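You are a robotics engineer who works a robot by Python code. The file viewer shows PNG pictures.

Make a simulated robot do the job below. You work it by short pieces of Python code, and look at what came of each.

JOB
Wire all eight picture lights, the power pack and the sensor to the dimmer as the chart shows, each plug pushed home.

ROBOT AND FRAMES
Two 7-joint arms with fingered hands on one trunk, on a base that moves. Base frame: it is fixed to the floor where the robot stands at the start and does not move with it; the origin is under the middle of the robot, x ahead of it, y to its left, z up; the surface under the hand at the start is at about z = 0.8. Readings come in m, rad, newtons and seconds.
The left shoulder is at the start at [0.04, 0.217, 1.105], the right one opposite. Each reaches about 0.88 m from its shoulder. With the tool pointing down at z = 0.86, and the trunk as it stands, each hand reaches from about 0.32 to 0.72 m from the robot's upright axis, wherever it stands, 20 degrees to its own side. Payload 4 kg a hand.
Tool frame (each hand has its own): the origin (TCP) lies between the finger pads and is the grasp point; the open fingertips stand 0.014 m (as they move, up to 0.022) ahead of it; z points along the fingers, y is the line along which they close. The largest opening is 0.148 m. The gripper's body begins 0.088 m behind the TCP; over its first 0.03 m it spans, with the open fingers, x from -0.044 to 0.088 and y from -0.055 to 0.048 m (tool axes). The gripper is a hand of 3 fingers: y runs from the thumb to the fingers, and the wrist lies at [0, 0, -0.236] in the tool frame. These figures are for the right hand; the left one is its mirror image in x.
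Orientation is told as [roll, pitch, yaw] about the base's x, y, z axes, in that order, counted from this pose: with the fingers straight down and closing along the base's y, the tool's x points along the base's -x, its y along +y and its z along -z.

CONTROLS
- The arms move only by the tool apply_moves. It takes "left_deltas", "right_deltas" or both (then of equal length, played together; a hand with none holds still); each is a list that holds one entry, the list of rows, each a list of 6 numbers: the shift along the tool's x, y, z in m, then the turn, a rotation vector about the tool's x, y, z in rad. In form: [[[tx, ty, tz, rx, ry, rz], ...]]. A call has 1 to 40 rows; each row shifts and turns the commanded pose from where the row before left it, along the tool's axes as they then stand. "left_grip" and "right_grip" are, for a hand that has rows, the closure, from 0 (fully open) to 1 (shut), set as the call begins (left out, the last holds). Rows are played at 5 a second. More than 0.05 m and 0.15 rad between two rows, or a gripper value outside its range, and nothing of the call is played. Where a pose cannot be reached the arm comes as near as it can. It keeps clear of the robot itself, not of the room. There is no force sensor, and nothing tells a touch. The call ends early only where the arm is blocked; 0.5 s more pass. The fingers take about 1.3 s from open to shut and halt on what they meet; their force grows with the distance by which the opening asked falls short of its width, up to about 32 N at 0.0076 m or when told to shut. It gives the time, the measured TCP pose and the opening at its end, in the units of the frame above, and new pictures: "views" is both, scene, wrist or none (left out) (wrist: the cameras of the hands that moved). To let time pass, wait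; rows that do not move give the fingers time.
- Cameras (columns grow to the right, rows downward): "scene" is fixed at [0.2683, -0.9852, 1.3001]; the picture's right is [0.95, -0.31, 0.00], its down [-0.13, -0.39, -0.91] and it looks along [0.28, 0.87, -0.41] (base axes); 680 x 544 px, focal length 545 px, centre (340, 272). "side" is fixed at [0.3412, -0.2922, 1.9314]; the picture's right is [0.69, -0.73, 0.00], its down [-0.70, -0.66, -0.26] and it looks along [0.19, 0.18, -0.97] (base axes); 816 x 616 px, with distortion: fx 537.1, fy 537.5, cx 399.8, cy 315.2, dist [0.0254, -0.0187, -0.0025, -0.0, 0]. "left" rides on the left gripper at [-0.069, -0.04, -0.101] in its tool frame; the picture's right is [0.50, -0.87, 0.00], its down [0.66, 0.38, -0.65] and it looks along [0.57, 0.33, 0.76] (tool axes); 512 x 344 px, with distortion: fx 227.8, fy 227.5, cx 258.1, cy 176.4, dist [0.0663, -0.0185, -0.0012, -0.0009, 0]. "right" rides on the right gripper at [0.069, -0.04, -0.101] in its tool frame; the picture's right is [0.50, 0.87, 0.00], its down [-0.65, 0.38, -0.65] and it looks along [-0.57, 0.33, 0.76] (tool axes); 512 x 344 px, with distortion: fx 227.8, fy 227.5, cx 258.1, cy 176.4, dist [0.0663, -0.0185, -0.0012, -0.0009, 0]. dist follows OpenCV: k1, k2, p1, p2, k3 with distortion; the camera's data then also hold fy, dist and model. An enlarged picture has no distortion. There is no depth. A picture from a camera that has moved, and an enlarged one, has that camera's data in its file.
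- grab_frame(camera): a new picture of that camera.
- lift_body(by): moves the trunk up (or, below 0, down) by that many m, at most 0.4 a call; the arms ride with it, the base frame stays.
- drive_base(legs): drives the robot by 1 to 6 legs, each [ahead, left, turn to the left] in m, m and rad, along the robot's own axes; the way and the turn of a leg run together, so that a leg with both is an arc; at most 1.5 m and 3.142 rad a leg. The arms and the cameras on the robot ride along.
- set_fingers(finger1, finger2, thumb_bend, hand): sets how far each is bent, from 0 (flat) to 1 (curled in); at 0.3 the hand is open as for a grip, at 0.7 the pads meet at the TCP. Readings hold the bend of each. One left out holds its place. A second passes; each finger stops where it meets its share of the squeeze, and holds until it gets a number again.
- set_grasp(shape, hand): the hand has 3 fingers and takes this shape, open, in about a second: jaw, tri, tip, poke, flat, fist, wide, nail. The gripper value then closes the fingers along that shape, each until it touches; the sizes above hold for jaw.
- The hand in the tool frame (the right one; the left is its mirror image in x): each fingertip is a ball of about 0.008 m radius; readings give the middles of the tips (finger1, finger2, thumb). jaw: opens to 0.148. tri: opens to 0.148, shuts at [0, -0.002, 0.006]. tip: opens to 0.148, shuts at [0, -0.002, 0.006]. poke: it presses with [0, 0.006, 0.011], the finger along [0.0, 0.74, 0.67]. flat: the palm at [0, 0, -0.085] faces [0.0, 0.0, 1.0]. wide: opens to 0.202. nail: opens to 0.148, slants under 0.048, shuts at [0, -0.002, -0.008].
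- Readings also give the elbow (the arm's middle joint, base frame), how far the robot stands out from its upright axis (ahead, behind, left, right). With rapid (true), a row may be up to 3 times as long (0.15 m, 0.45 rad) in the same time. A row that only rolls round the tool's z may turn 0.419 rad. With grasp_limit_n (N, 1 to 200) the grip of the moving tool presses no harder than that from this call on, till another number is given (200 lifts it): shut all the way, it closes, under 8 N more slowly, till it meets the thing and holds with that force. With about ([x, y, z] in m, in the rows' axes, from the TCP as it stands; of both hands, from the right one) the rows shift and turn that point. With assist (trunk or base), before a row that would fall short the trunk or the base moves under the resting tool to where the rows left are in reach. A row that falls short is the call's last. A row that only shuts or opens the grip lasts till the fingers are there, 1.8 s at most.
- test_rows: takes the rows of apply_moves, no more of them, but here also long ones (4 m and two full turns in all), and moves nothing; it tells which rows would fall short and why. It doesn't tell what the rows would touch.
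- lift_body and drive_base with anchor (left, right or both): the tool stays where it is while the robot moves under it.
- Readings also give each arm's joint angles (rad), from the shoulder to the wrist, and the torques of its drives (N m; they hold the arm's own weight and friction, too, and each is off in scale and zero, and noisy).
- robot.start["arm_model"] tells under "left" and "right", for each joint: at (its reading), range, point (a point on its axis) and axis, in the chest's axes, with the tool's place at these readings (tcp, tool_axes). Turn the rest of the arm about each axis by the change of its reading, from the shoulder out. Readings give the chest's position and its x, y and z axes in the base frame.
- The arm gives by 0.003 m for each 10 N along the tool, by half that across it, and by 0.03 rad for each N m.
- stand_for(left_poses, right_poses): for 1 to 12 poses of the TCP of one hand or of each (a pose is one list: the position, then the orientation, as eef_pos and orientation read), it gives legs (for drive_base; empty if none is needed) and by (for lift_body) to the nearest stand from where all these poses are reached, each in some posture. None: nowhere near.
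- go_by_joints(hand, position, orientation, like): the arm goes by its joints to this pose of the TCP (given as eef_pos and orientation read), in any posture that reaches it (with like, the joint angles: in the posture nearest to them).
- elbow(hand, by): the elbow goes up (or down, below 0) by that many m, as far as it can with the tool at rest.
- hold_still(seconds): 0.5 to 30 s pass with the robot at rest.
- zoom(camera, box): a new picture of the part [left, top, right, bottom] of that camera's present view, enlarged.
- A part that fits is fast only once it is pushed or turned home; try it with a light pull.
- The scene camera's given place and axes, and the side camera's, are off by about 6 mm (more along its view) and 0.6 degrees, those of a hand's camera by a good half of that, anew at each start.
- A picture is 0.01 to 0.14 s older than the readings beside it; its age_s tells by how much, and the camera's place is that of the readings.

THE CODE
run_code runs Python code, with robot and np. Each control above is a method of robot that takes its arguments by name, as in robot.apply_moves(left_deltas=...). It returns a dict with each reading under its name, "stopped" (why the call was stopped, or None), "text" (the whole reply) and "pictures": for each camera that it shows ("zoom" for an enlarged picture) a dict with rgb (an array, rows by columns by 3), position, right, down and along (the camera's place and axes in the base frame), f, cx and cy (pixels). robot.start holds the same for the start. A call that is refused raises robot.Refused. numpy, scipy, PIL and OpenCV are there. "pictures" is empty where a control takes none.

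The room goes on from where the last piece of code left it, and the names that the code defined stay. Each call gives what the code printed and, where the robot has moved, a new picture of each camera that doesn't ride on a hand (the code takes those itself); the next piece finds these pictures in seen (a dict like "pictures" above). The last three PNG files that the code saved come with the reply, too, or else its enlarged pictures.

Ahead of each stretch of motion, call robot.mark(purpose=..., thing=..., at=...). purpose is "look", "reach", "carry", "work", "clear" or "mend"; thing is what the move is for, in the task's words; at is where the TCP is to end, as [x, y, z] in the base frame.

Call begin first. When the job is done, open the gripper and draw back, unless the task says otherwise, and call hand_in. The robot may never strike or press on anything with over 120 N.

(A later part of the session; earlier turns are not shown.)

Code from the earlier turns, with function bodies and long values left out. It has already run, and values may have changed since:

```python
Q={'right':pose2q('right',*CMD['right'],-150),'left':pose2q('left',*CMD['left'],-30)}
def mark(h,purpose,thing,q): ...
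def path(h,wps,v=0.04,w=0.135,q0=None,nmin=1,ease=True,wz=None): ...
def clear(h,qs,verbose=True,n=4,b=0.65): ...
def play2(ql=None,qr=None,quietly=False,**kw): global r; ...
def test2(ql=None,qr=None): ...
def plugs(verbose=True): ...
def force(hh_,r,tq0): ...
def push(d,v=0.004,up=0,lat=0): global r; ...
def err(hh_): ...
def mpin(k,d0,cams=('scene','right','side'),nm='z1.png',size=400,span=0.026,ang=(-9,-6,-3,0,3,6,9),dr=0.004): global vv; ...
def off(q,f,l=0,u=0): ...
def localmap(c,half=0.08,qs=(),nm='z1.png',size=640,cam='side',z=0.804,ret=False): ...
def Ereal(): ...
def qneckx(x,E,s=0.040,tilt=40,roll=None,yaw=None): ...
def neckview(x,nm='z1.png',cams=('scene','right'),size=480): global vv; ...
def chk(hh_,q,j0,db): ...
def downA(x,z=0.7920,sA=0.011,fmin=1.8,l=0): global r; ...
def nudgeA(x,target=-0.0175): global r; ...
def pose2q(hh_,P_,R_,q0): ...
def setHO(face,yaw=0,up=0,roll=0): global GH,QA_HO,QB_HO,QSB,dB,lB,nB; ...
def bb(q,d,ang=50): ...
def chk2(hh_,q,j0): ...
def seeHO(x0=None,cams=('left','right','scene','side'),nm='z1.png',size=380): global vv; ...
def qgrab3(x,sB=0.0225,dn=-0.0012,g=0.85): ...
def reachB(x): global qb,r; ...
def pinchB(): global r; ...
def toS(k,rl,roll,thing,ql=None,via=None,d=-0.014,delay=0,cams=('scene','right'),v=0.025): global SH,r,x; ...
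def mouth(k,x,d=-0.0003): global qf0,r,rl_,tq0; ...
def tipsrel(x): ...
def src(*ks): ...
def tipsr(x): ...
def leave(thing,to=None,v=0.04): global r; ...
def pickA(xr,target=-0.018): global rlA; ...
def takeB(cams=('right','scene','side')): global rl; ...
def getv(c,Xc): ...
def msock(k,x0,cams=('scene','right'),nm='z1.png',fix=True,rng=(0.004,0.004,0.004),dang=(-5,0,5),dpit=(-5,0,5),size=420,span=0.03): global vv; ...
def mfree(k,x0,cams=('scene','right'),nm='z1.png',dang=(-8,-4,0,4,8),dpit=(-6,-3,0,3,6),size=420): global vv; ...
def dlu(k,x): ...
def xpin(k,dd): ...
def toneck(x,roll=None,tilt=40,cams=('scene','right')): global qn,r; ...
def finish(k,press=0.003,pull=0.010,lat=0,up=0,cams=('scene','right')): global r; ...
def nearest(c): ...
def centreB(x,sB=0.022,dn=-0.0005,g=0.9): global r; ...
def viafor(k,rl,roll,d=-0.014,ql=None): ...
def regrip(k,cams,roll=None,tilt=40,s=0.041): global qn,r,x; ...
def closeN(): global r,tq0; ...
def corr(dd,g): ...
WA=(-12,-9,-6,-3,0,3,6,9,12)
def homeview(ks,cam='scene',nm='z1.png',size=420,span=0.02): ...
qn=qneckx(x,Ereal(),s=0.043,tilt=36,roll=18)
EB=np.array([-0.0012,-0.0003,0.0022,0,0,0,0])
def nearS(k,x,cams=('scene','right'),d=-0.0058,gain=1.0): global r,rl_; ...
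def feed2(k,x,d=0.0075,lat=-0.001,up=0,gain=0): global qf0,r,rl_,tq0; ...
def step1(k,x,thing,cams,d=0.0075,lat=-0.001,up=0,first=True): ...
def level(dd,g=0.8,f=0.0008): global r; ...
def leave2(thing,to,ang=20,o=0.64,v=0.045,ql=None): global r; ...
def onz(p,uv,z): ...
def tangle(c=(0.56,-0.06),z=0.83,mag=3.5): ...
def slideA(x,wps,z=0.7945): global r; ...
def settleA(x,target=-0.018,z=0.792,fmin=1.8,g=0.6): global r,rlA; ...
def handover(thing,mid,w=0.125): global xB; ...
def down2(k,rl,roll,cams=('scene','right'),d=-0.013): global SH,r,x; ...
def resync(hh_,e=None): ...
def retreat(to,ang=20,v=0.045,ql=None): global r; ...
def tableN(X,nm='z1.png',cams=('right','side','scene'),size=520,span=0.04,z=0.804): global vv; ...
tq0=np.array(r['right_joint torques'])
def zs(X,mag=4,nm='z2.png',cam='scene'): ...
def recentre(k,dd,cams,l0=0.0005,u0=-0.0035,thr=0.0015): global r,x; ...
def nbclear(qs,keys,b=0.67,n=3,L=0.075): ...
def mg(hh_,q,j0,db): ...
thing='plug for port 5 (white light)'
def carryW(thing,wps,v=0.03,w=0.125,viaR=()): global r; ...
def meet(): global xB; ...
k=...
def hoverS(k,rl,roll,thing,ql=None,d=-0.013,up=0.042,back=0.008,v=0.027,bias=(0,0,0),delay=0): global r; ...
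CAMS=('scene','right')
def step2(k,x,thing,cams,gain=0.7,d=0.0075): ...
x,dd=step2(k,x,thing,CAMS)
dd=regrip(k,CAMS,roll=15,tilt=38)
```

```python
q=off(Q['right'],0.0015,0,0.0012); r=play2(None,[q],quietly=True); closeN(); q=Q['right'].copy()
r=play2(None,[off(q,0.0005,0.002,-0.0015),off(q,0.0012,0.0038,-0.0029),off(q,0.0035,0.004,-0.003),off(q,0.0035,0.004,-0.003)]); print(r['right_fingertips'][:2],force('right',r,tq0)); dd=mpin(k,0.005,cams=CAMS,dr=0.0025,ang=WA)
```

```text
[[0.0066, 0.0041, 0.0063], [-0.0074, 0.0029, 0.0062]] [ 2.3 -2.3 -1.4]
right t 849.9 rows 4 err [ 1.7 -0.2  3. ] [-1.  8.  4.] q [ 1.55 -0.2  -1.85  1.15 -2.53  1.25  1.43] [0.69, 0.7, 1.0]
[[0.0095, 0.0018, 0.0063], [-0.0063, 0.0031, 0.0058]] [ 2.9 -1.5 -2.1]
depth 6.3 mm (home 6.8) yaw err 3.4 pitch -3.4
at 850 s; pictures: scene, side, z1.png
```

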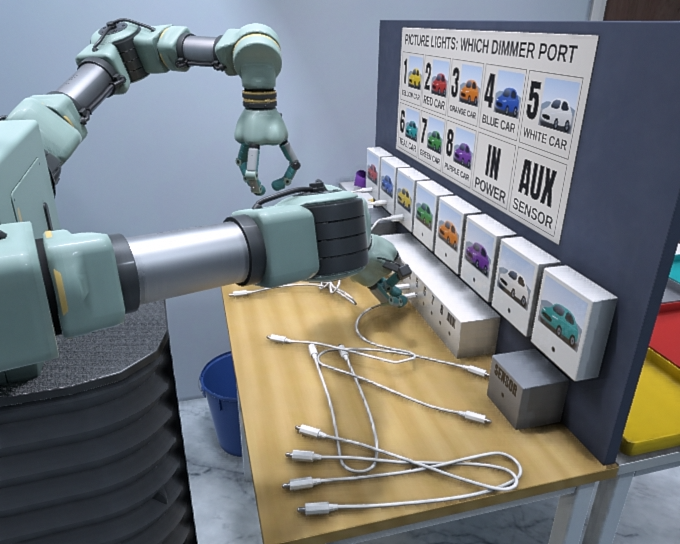

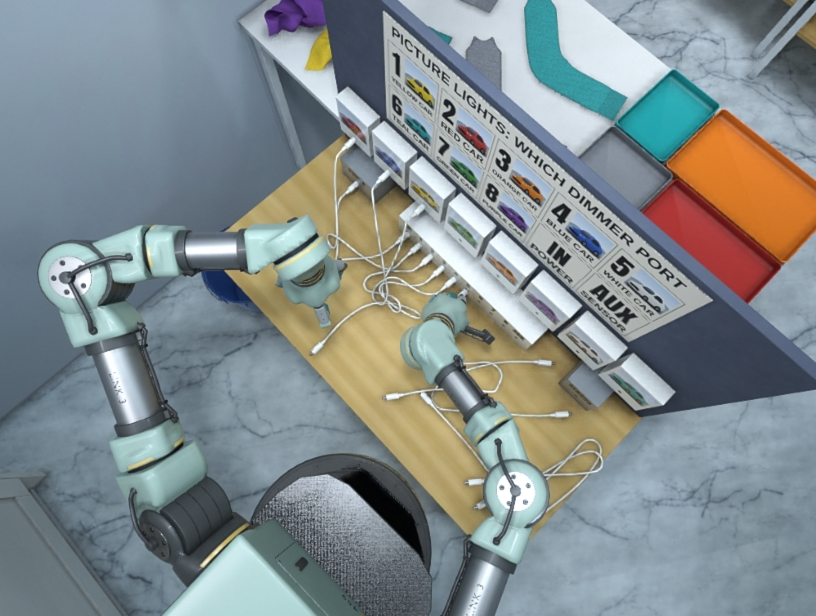

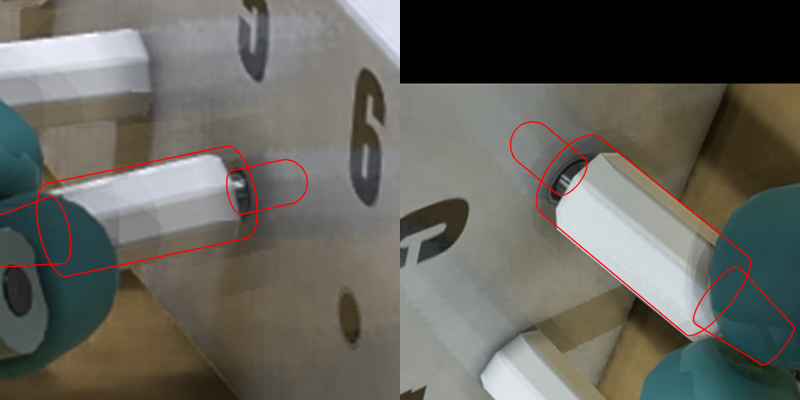

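```python
push(0.005,v=0.003,up=0.0012,lat=0.0011); dd=mpin(k,0.0055,cams=CAMS,dr=0.002,ang=WA)
```

```text
right t 851.2 rows 3 err [ 3.2 -5.2  0.5] [-5. 13.  5.] q [ 1.55 -0.21 -1.84  1.12 -2.52  1.24  1.4 ] [0.71, 0.68, 1.0]
[[0.0055, 0.0079, 0.0037], [-0.0141, -0.0001, 0.0049]] F [ 4.9  4.8 -1.4]
depth 3.6 mm (home 6.8) yaw err 0.8 pitch -2.2
at 851 s; pictures: scene, side, z1.png
```

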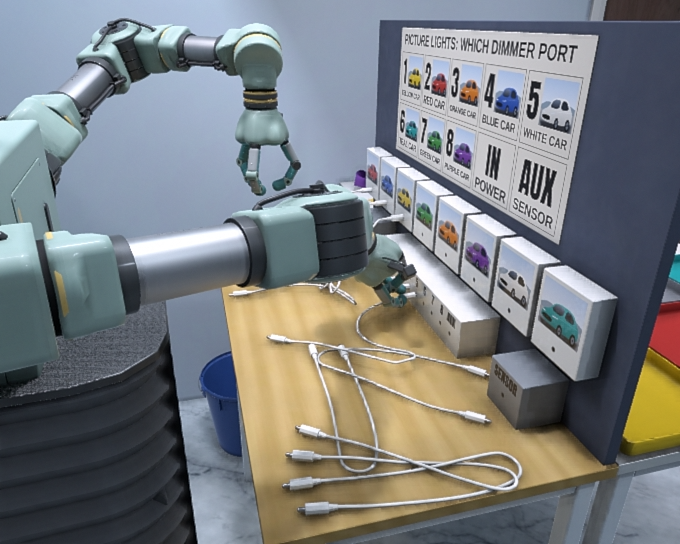

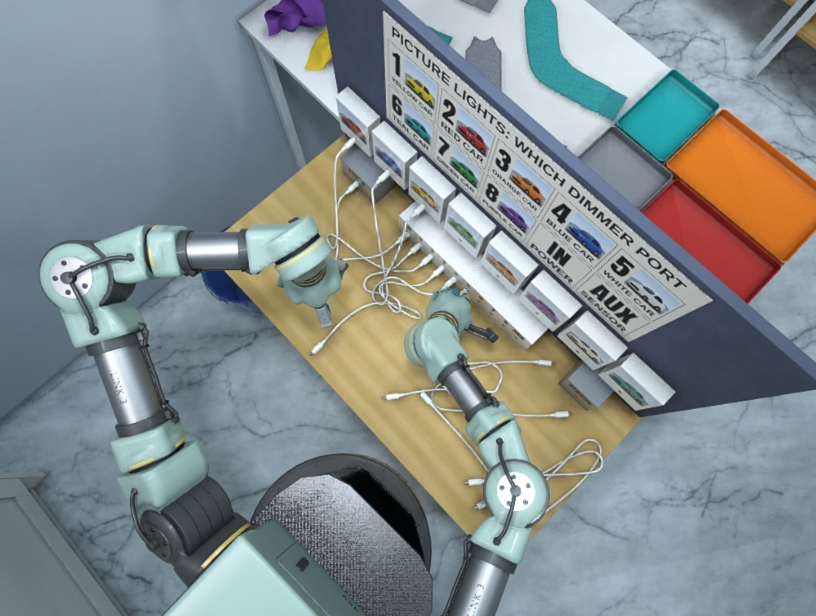

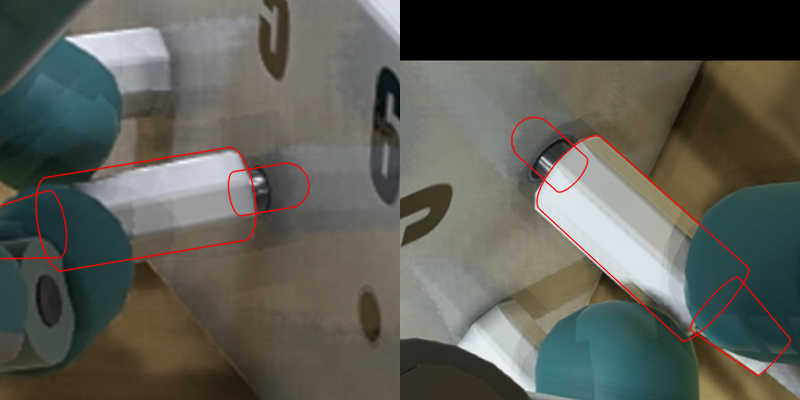

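```python
def regrip(k,cams,roll=None,tilt=40,s=0.041,d0=0.002,dr=0.0005,up=0):
    global r,x,qn
    r=robot.set_fingers(finger1=0.638,finger2=0.638,hand='right'); AN=(-12,-9,-6,-3,0,3,6,9,12)
    dd=mpin(k,d0,cams=cams,size=400,span=0.03,dr=dr,ang=AN,nm='z2.png'); x=xpin(k,dd)
    qn=qneckx(x,Ereal(),s=s,tilt=tilt,roll=roll); qn[2]+=up; qs=path('right',[qn],v=0.012,w=0.09); c=clear('right',[qn+EB,off(qn+EB,0.017)],n=2)
    t=test2(None,np.vstack([qs,[off(qn,0.017)]]))
    if 'every row' not in t: print(t[:300]); return False
    r=play2(None,np.vstack([qs,qs[-1:]]),quietly=True,grasp_limit_n=200)
    dd=mpin(k,d0,cams=cams,size=400,span=0.03,dr=dr,ang=AN,nm='z2.png'); x=xpin(k,dd); tipsrel(x); neckview(x,cams=cams); print('err',(err('right')[:3]*1000).round(1)); return dd
dd=regrip(k,CAMS,roll=15,tilt=38,d0=0.0035,dr=0.001,s=0.040,up=0.0004); print(dd)
```

```text
depth 3.6 mm (home 6.8) yaw err 1.6 pitch -1.1
clear [('f10', 'table', 16), ('thumbk', 'dimmer', 18)]
depth 3.9 mm (home 6.8) yaw err 0.4 pitch -2.4
tips in plug frame (s from face, left, up) [[40.2, -16.8, -8.3], [38.4, 17.9, 2.1], [79.8, -5.4, 21.4]]
err [ 4.3 -2.4  2.5]
(np.float64(0.003938375132711341), np.float64(0.43797380238061034), np.float64(-2.421207567132511))
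at 853 s; pictures: scene, side, z2.png, z1.png
```

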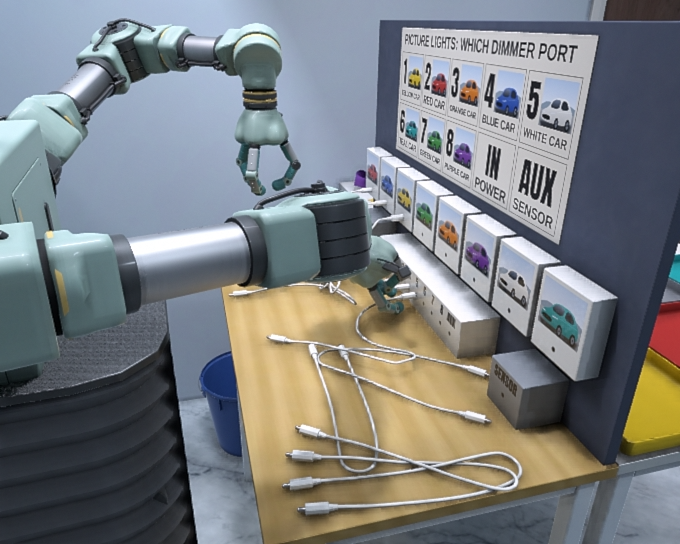

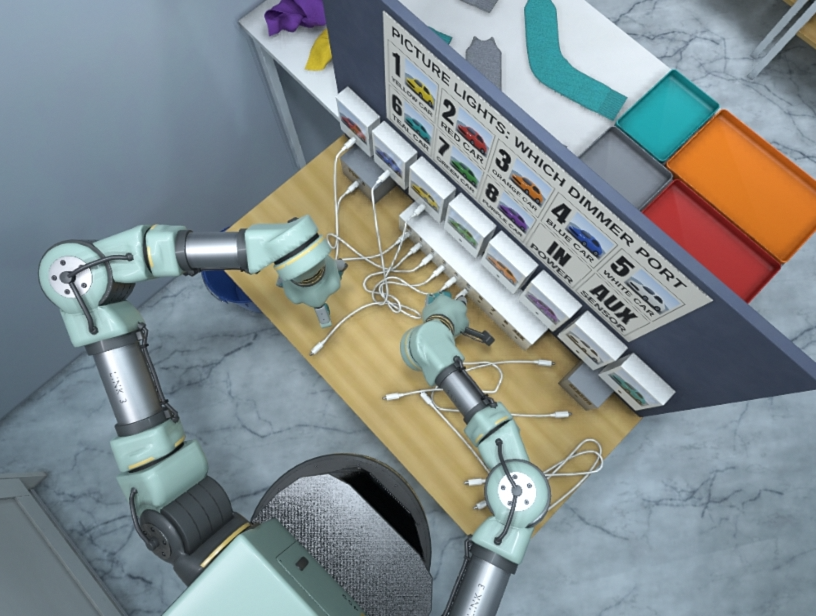

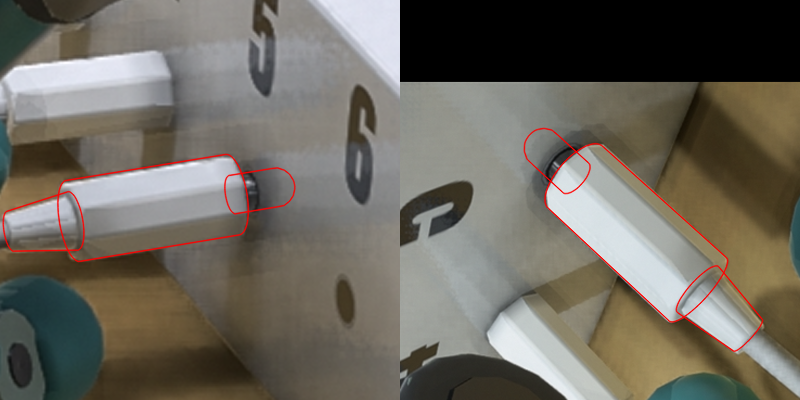

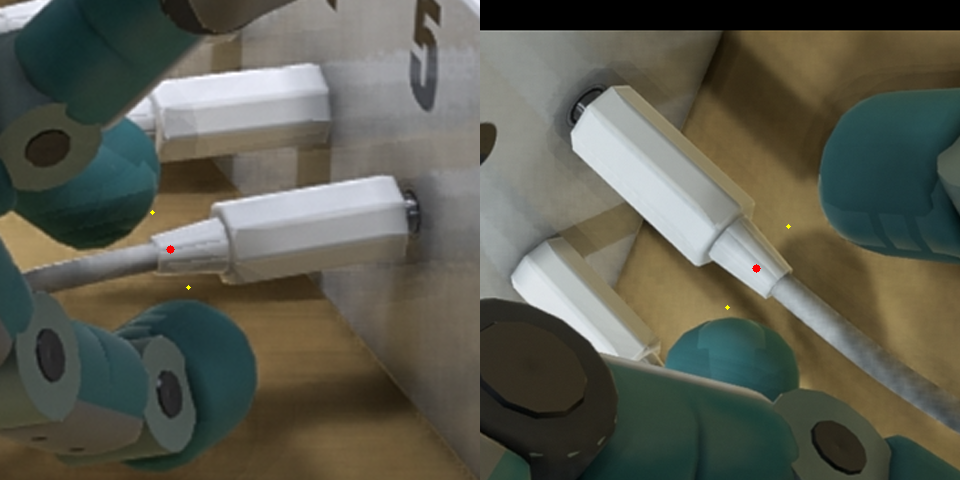

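```python
closeN(); t=np.array(r['right_fingertips'][:2]); print('sep',t[0,0]-t[1,0]); dd=mpin(k,0.004,cams=CAMS,dr=0.001,ang=WA,size=520,span=0.03)
```

```text
[[0.0078, 0.0028, 0.0071], [-0.0086, 0.0035, 0.005]] [ 3.2 -0.6  1.1]
sep 0.016399999999999998
depth 4.0 mm (home 6.8) yaw err 2.0 pitch -1.1
at 855 s; pictures: scene, side, z1.png
```

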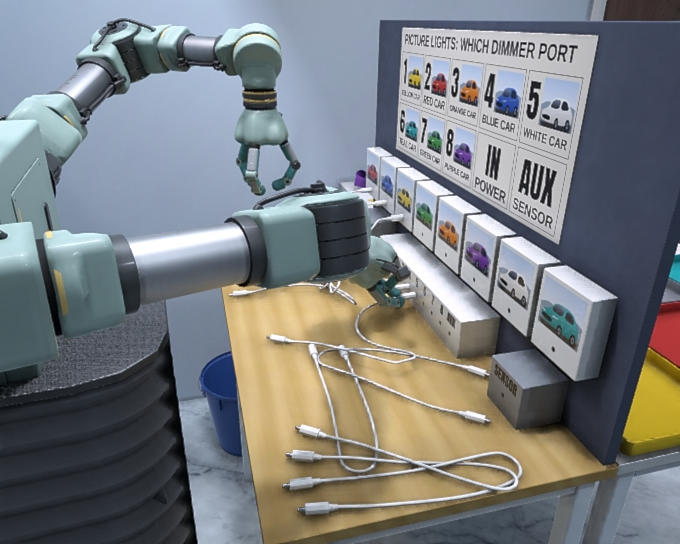

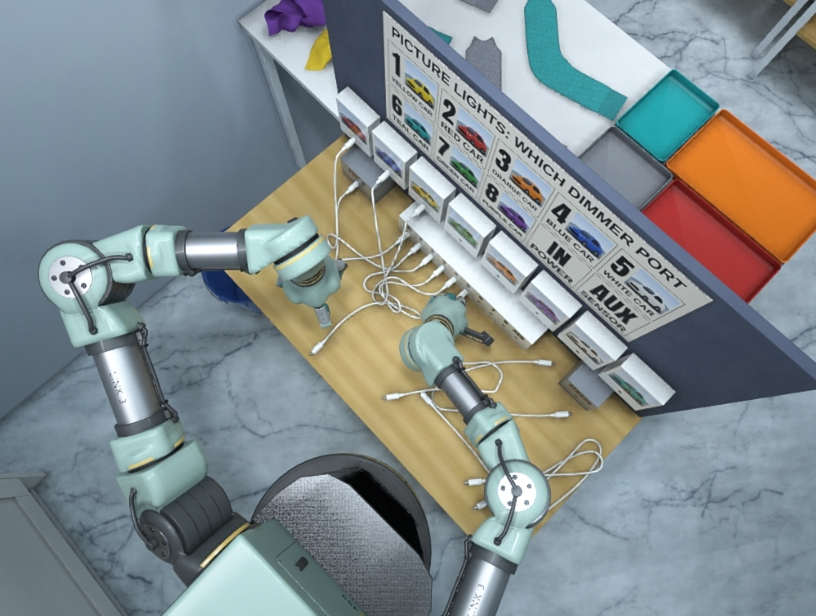

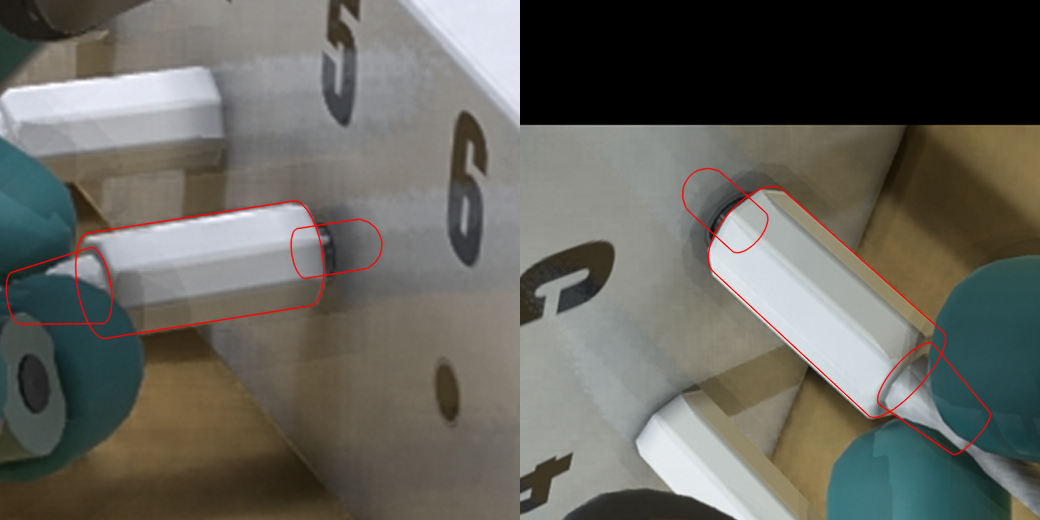

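```python
push(0.007,v=0.003,lat=0.0006); dd=mpin(k,0.0055,cams=CAMS,dr=0.002,ang=WA,size=480,span=0.028)
```

```text
right t 856.0 rows 4 err [ 0.5 -0.2  2.5] [-9.  9.  4.] q [ 1.54 -0.21 -1.84  1.13 -2.53  1.24  1.41] [0.68, 0.69, 1.0]
[[0.011, 0.0024, 0.0063], [-0.0075, 0.0053, 0.0075]] F [ 5.3 -1.8  0.8]
depth 7.0 mm (home 6.8) yaw err 6.3 pitch -1.4
at 856 s; pictures: scene, side, z1.png
```

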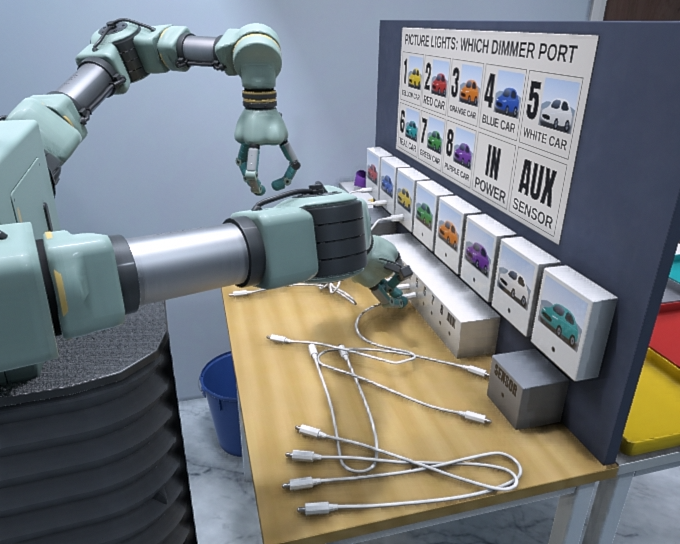

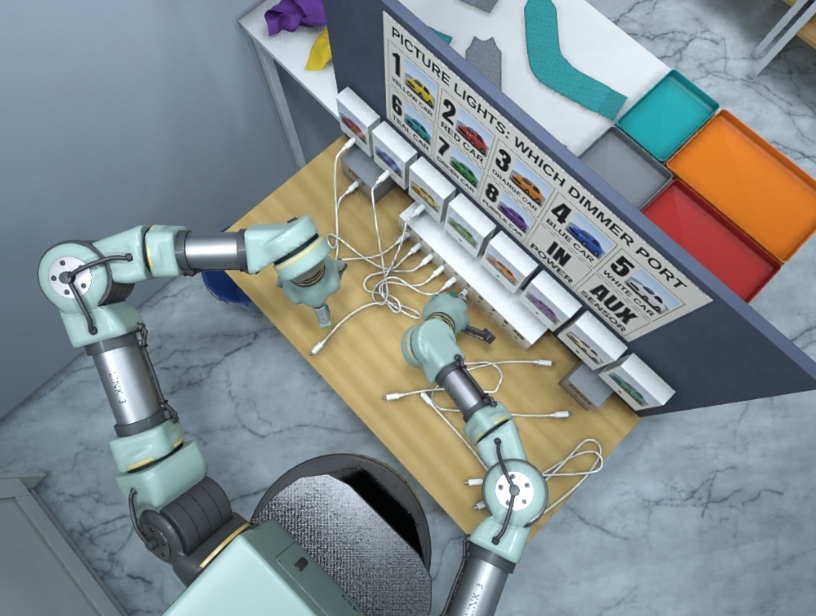

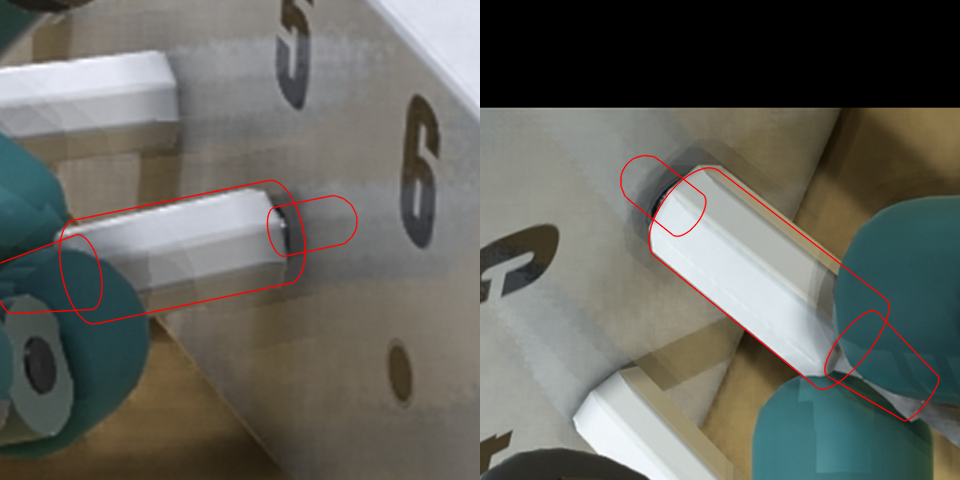

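```python
push(0.0025,v=0.002,lat=0.002,up=0.0002); dd=mpin(k,0.0055,cams=CAMS,dr=0.002,ang=WA,size=480,span=0.028)
```

```text
right t 857.5 rows 3 err [-1.   0.7  2.8] [-8.  9.  4.] q [ 1.54 -0.22 -1.84  1.11 -2.52  1.24  1.4 ] [0.67, 0.71, 1.0]
[[0.0137, 0.0036, 0.0061], [-0.0048, 0.0029, 0.0035]] F [ 9.5  0.1 -1.4]
depth 6.0 mm (home 6.8) yaw err -0.3 pitch -5.3
at 858 s; pictures: scene, side, z1.png
```

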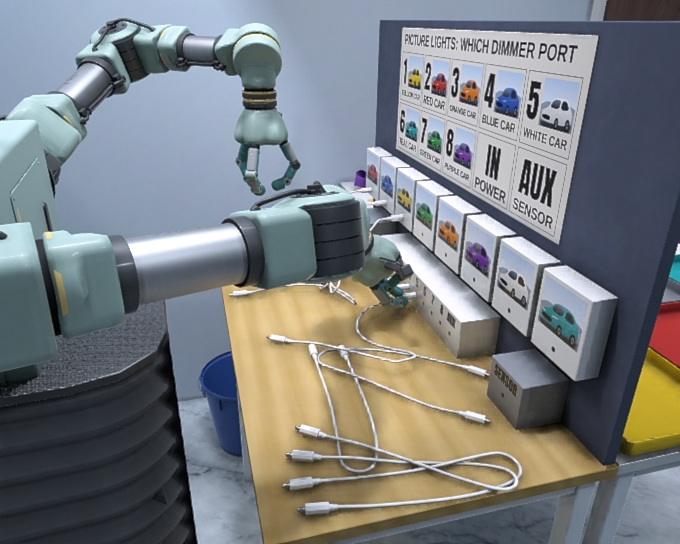

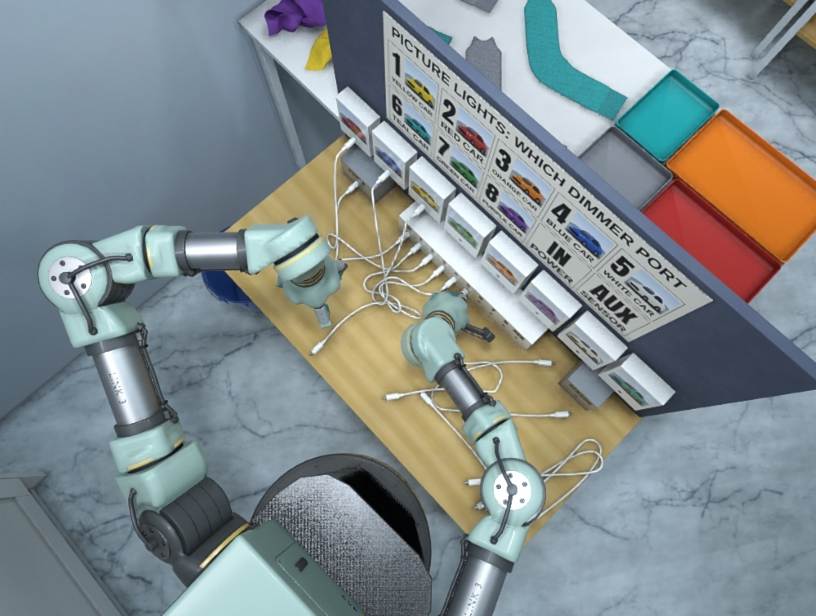

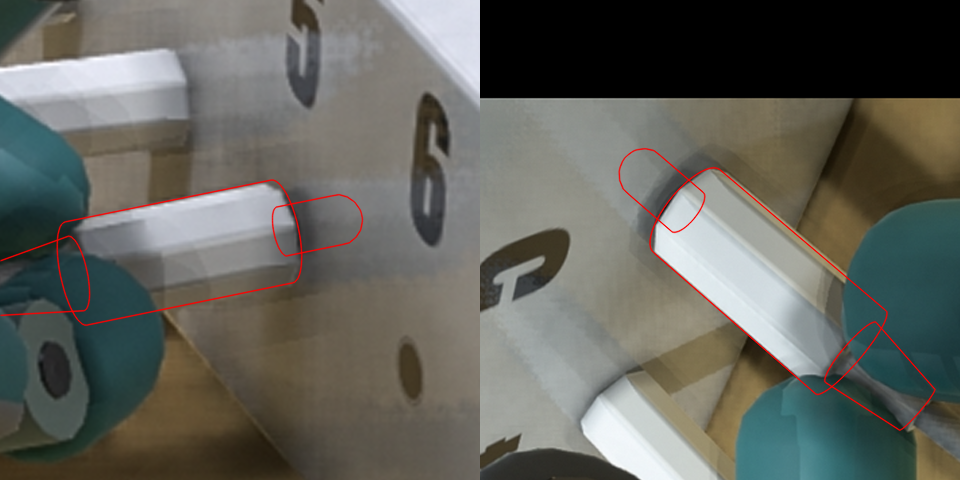

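```python
push(0.0015,v=0.002,up=0.0018); dd=mpin(k,0.006,cams=CAMS,dr=0.0015,ang=WA,size=480,span=0.028,nm='z2.png'); homeview(['4','5'])
```

```text
right t 858.8 rows 3 err [-0.7 -2.3  1.9] [-8. 10.  5.] q [ 1.54 -0.22 -1.84  1.11 -2.52  1.24  1.4 ] [0.69, 0.68, 1.0]
[[0.0056, 0.0069, 0.007], [-0.0108, 0.0046, 0.0048]] F [7.3 0.8 1.3]
depth 6.4 mm (home 6.8) yaw err -6.3 pitch -0.4
at 859 s; pictures: scene, side, z2.png, z1.png
```

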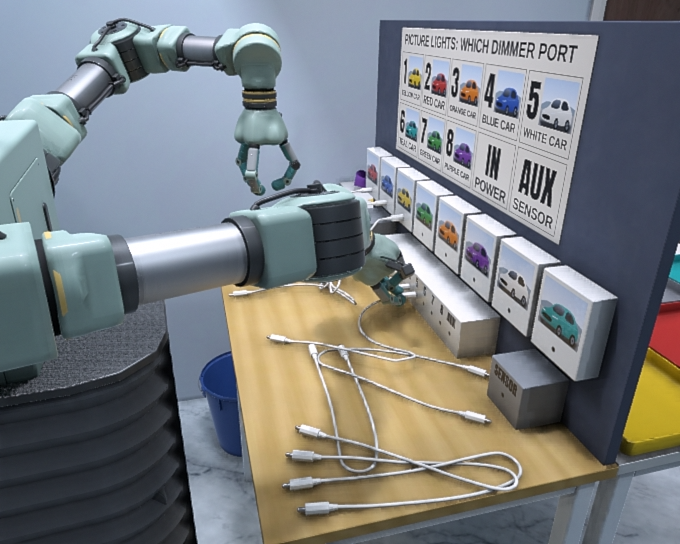

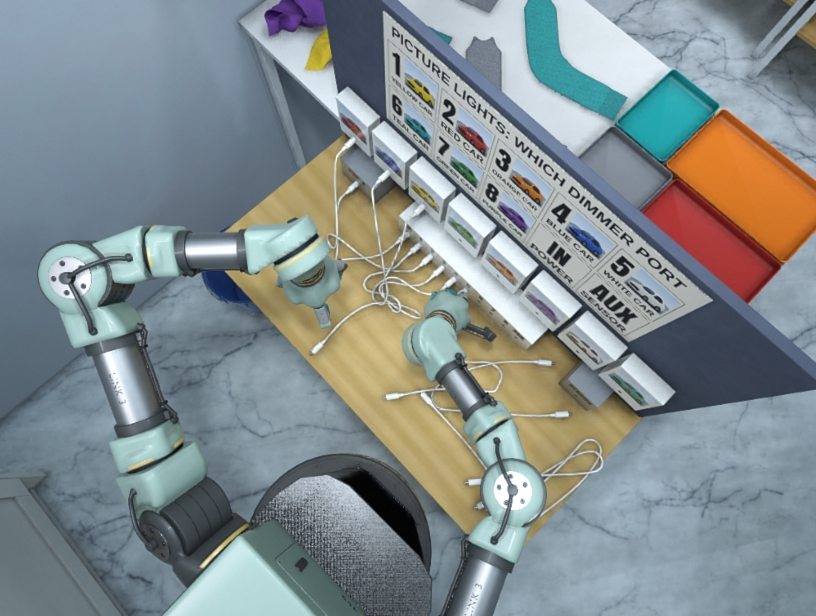

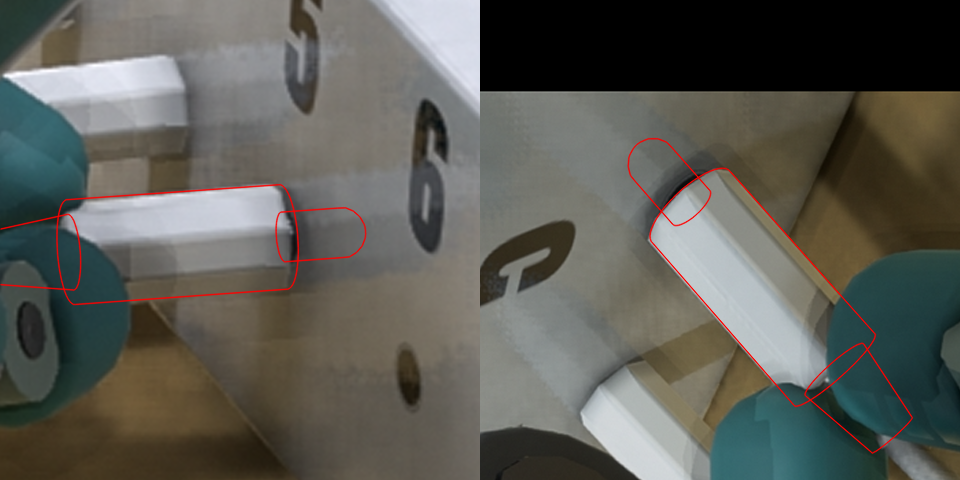

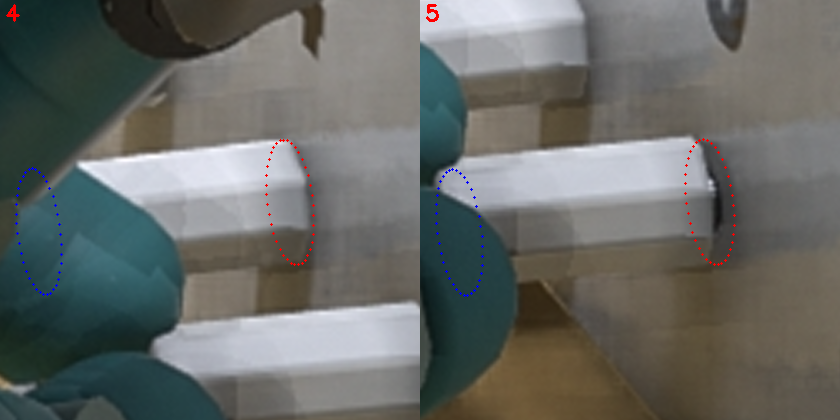

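```python
push(0.0022,v=0.0012,lat=-0.0013); dd=mpin(k,0.006,cams=CAMS,dr=0.0015,ang=WA,size=480,span=0.028,nm='z2.png'); homeview(['4','5'])
```

```text
right t 860.2 rows 4 err [-0.5  0.4  3.5] [-5.  6.  5.] q [ 1.54 -0.22 -1.84  1.1  -2.51  1.23  1.39] [0.7, 0.71, 1.0]
[[0.0128, -0.0061, 0.0042], [-0.0045, 0.0036, 0.0049]] F [ 8.2 -0.8 -1.1]
depth 6.2 mm (home 6.8) yaw err -2.6 pitch -6.1
at 860 s; pictures: scene, side, z2.png, z1.png
```

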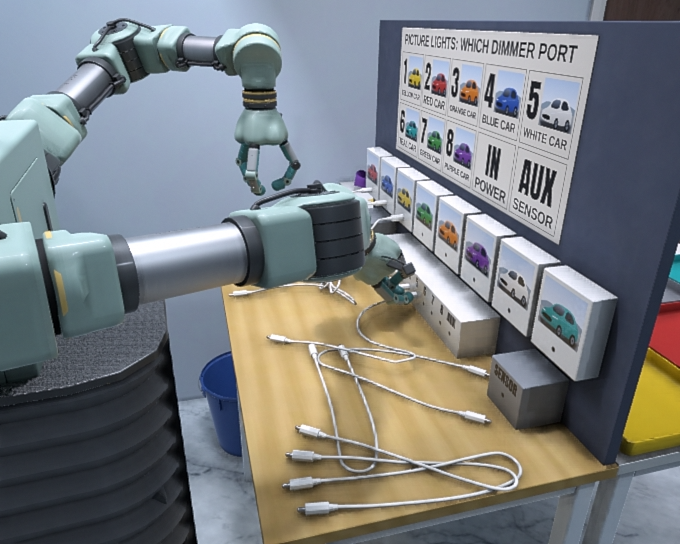

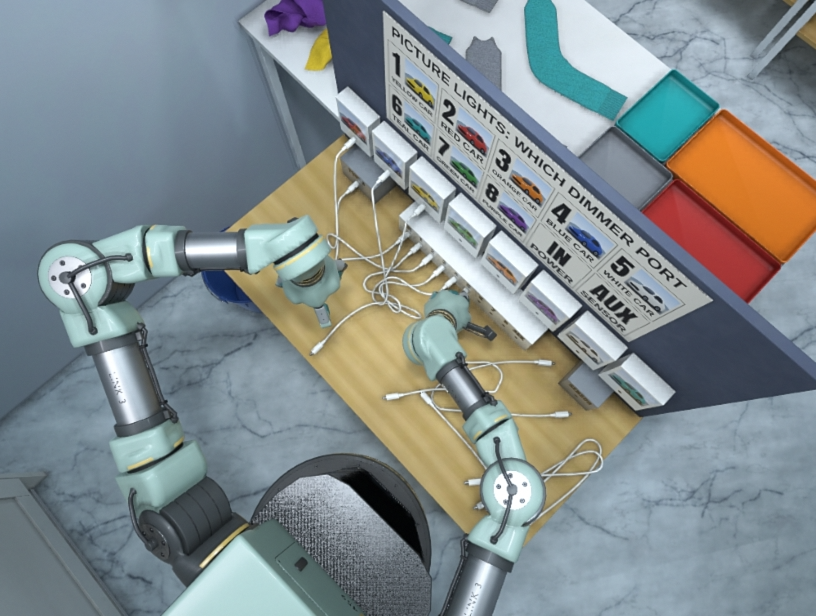

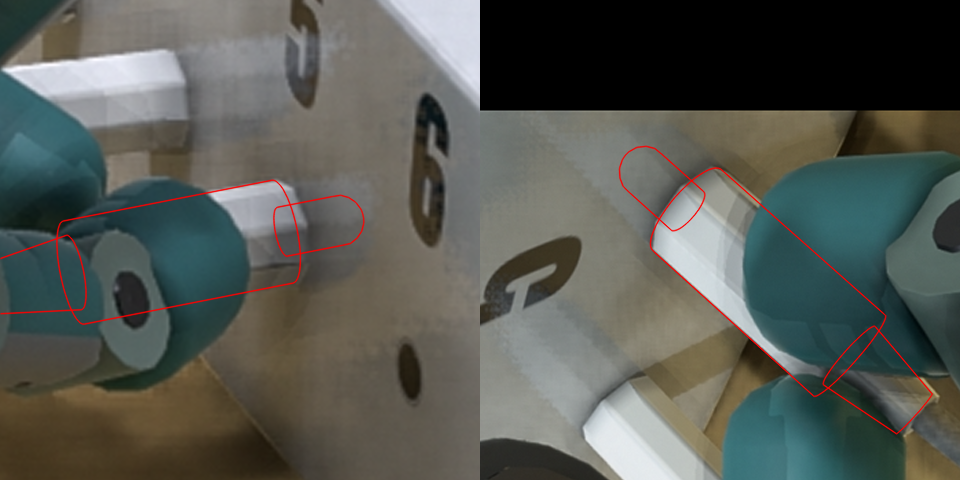

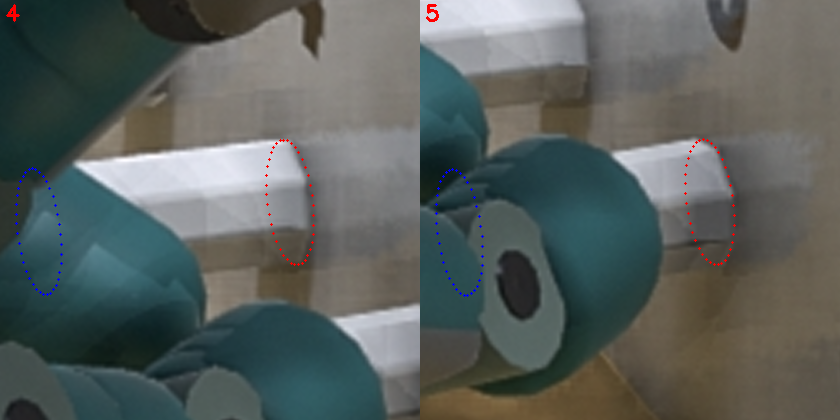

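```python
r=robot.set_fingers(finger1=0.635,finger2=0.635,hand='right'); dd=mpin(k,0.0065,cams=CAMS,dr=0.001,ang=WA,size=480,span=0.028,nm='z2.png'); homeview(['3','4','5'],size=480,span=0.018)
```

```text
depth 6.4 mm (home 6.8) yaw err 0.3 pitch -2.5
at 862 s; pictures: scene, side, z2.png, z1.png
```

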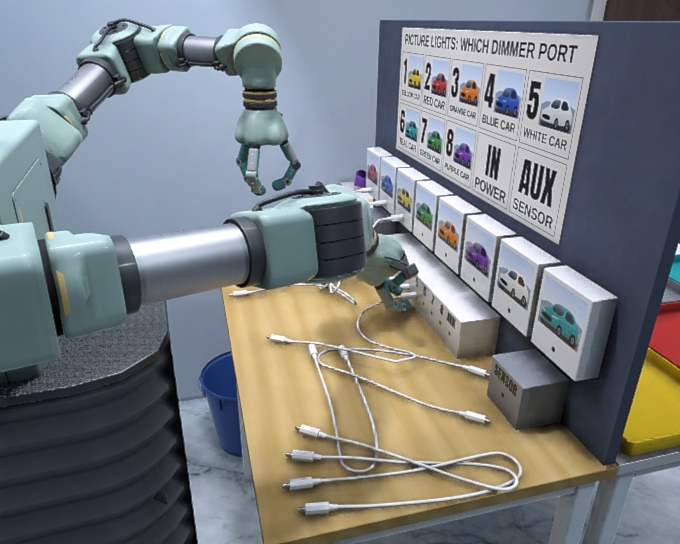

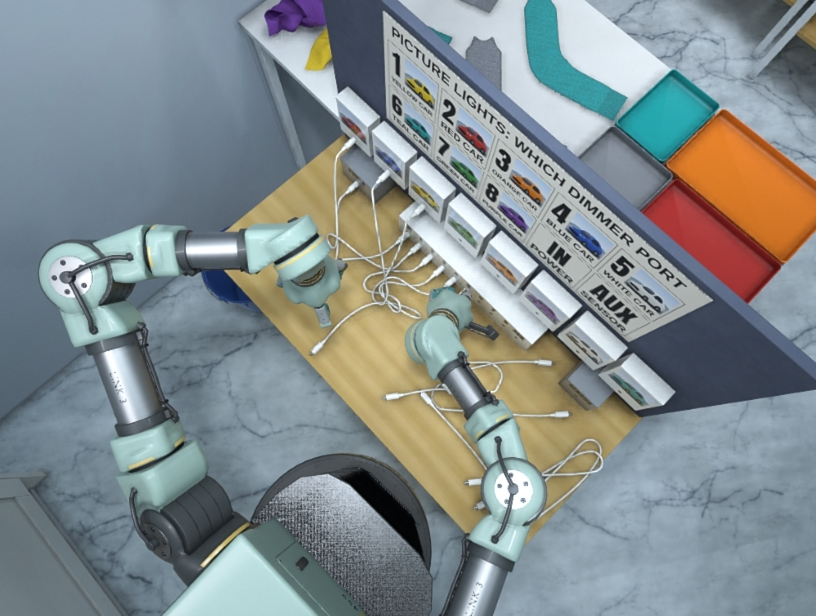

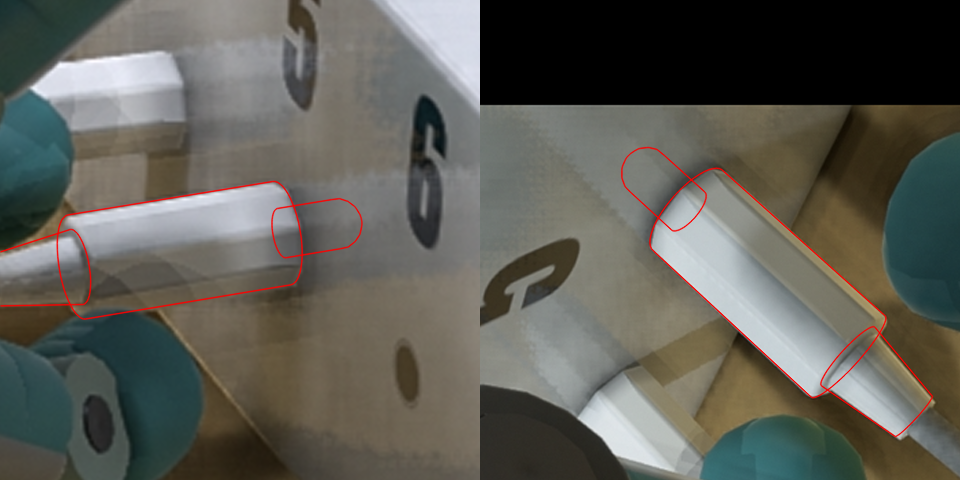

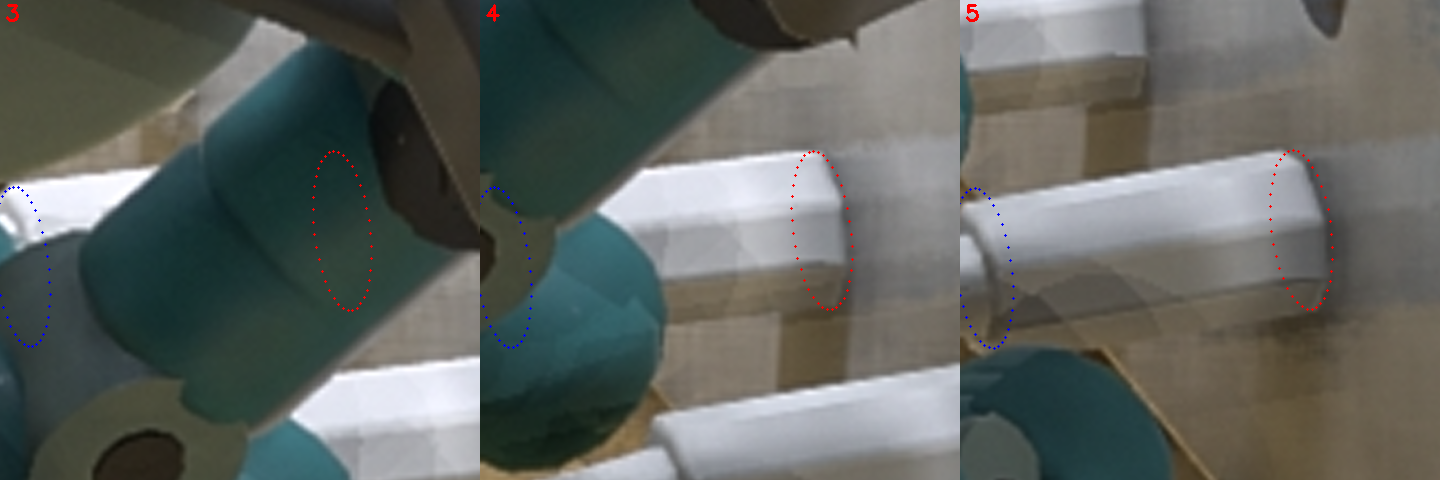

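```python
QW=np.r_[0.53,-0.43,1.0,360,20,20,180]
mark('right','clear',thing,QW); print(retreat(QW))
PL=plugs(); localmap([0.52,-0.28],0.2,size=900,nm='z2.png'); homeview(['3','4','5'],size=400,nm='z3.png')
```

```text
True
0 [0.4887 0.2444] -46.1
1 [0.714  0.0265] -6.3
2 [ 0.7121 -0.0101] -4.1
3 [ 0.3617 -0.0109] 179.2
4 [ 0.7098 -0.0464] -3.3
5 [ 0.7077 -0.0831] -3.5
6 [ 0.706 -0.12 ] -4.7
7 [ 0.7037 -0.1566] -3.2
8 [ 0.4019 -0.1862] 142.9
9 [ 0.5099 -0.2501] 88.0
10 [ 0.702  -0.3985] -51.9
11 [ 0.3932 -0.4222] 139.1
12 [ 0.37   -0.4668] 156.0
13 [ 0.6447 -0.4896] -42.3
14 [ 0.3548 -0.5144] 172.4
15 [ 0.3633 -0.5529] 167.4
at 864 s; pictures: scene, side, z1.png, z2.png, z3.png
```

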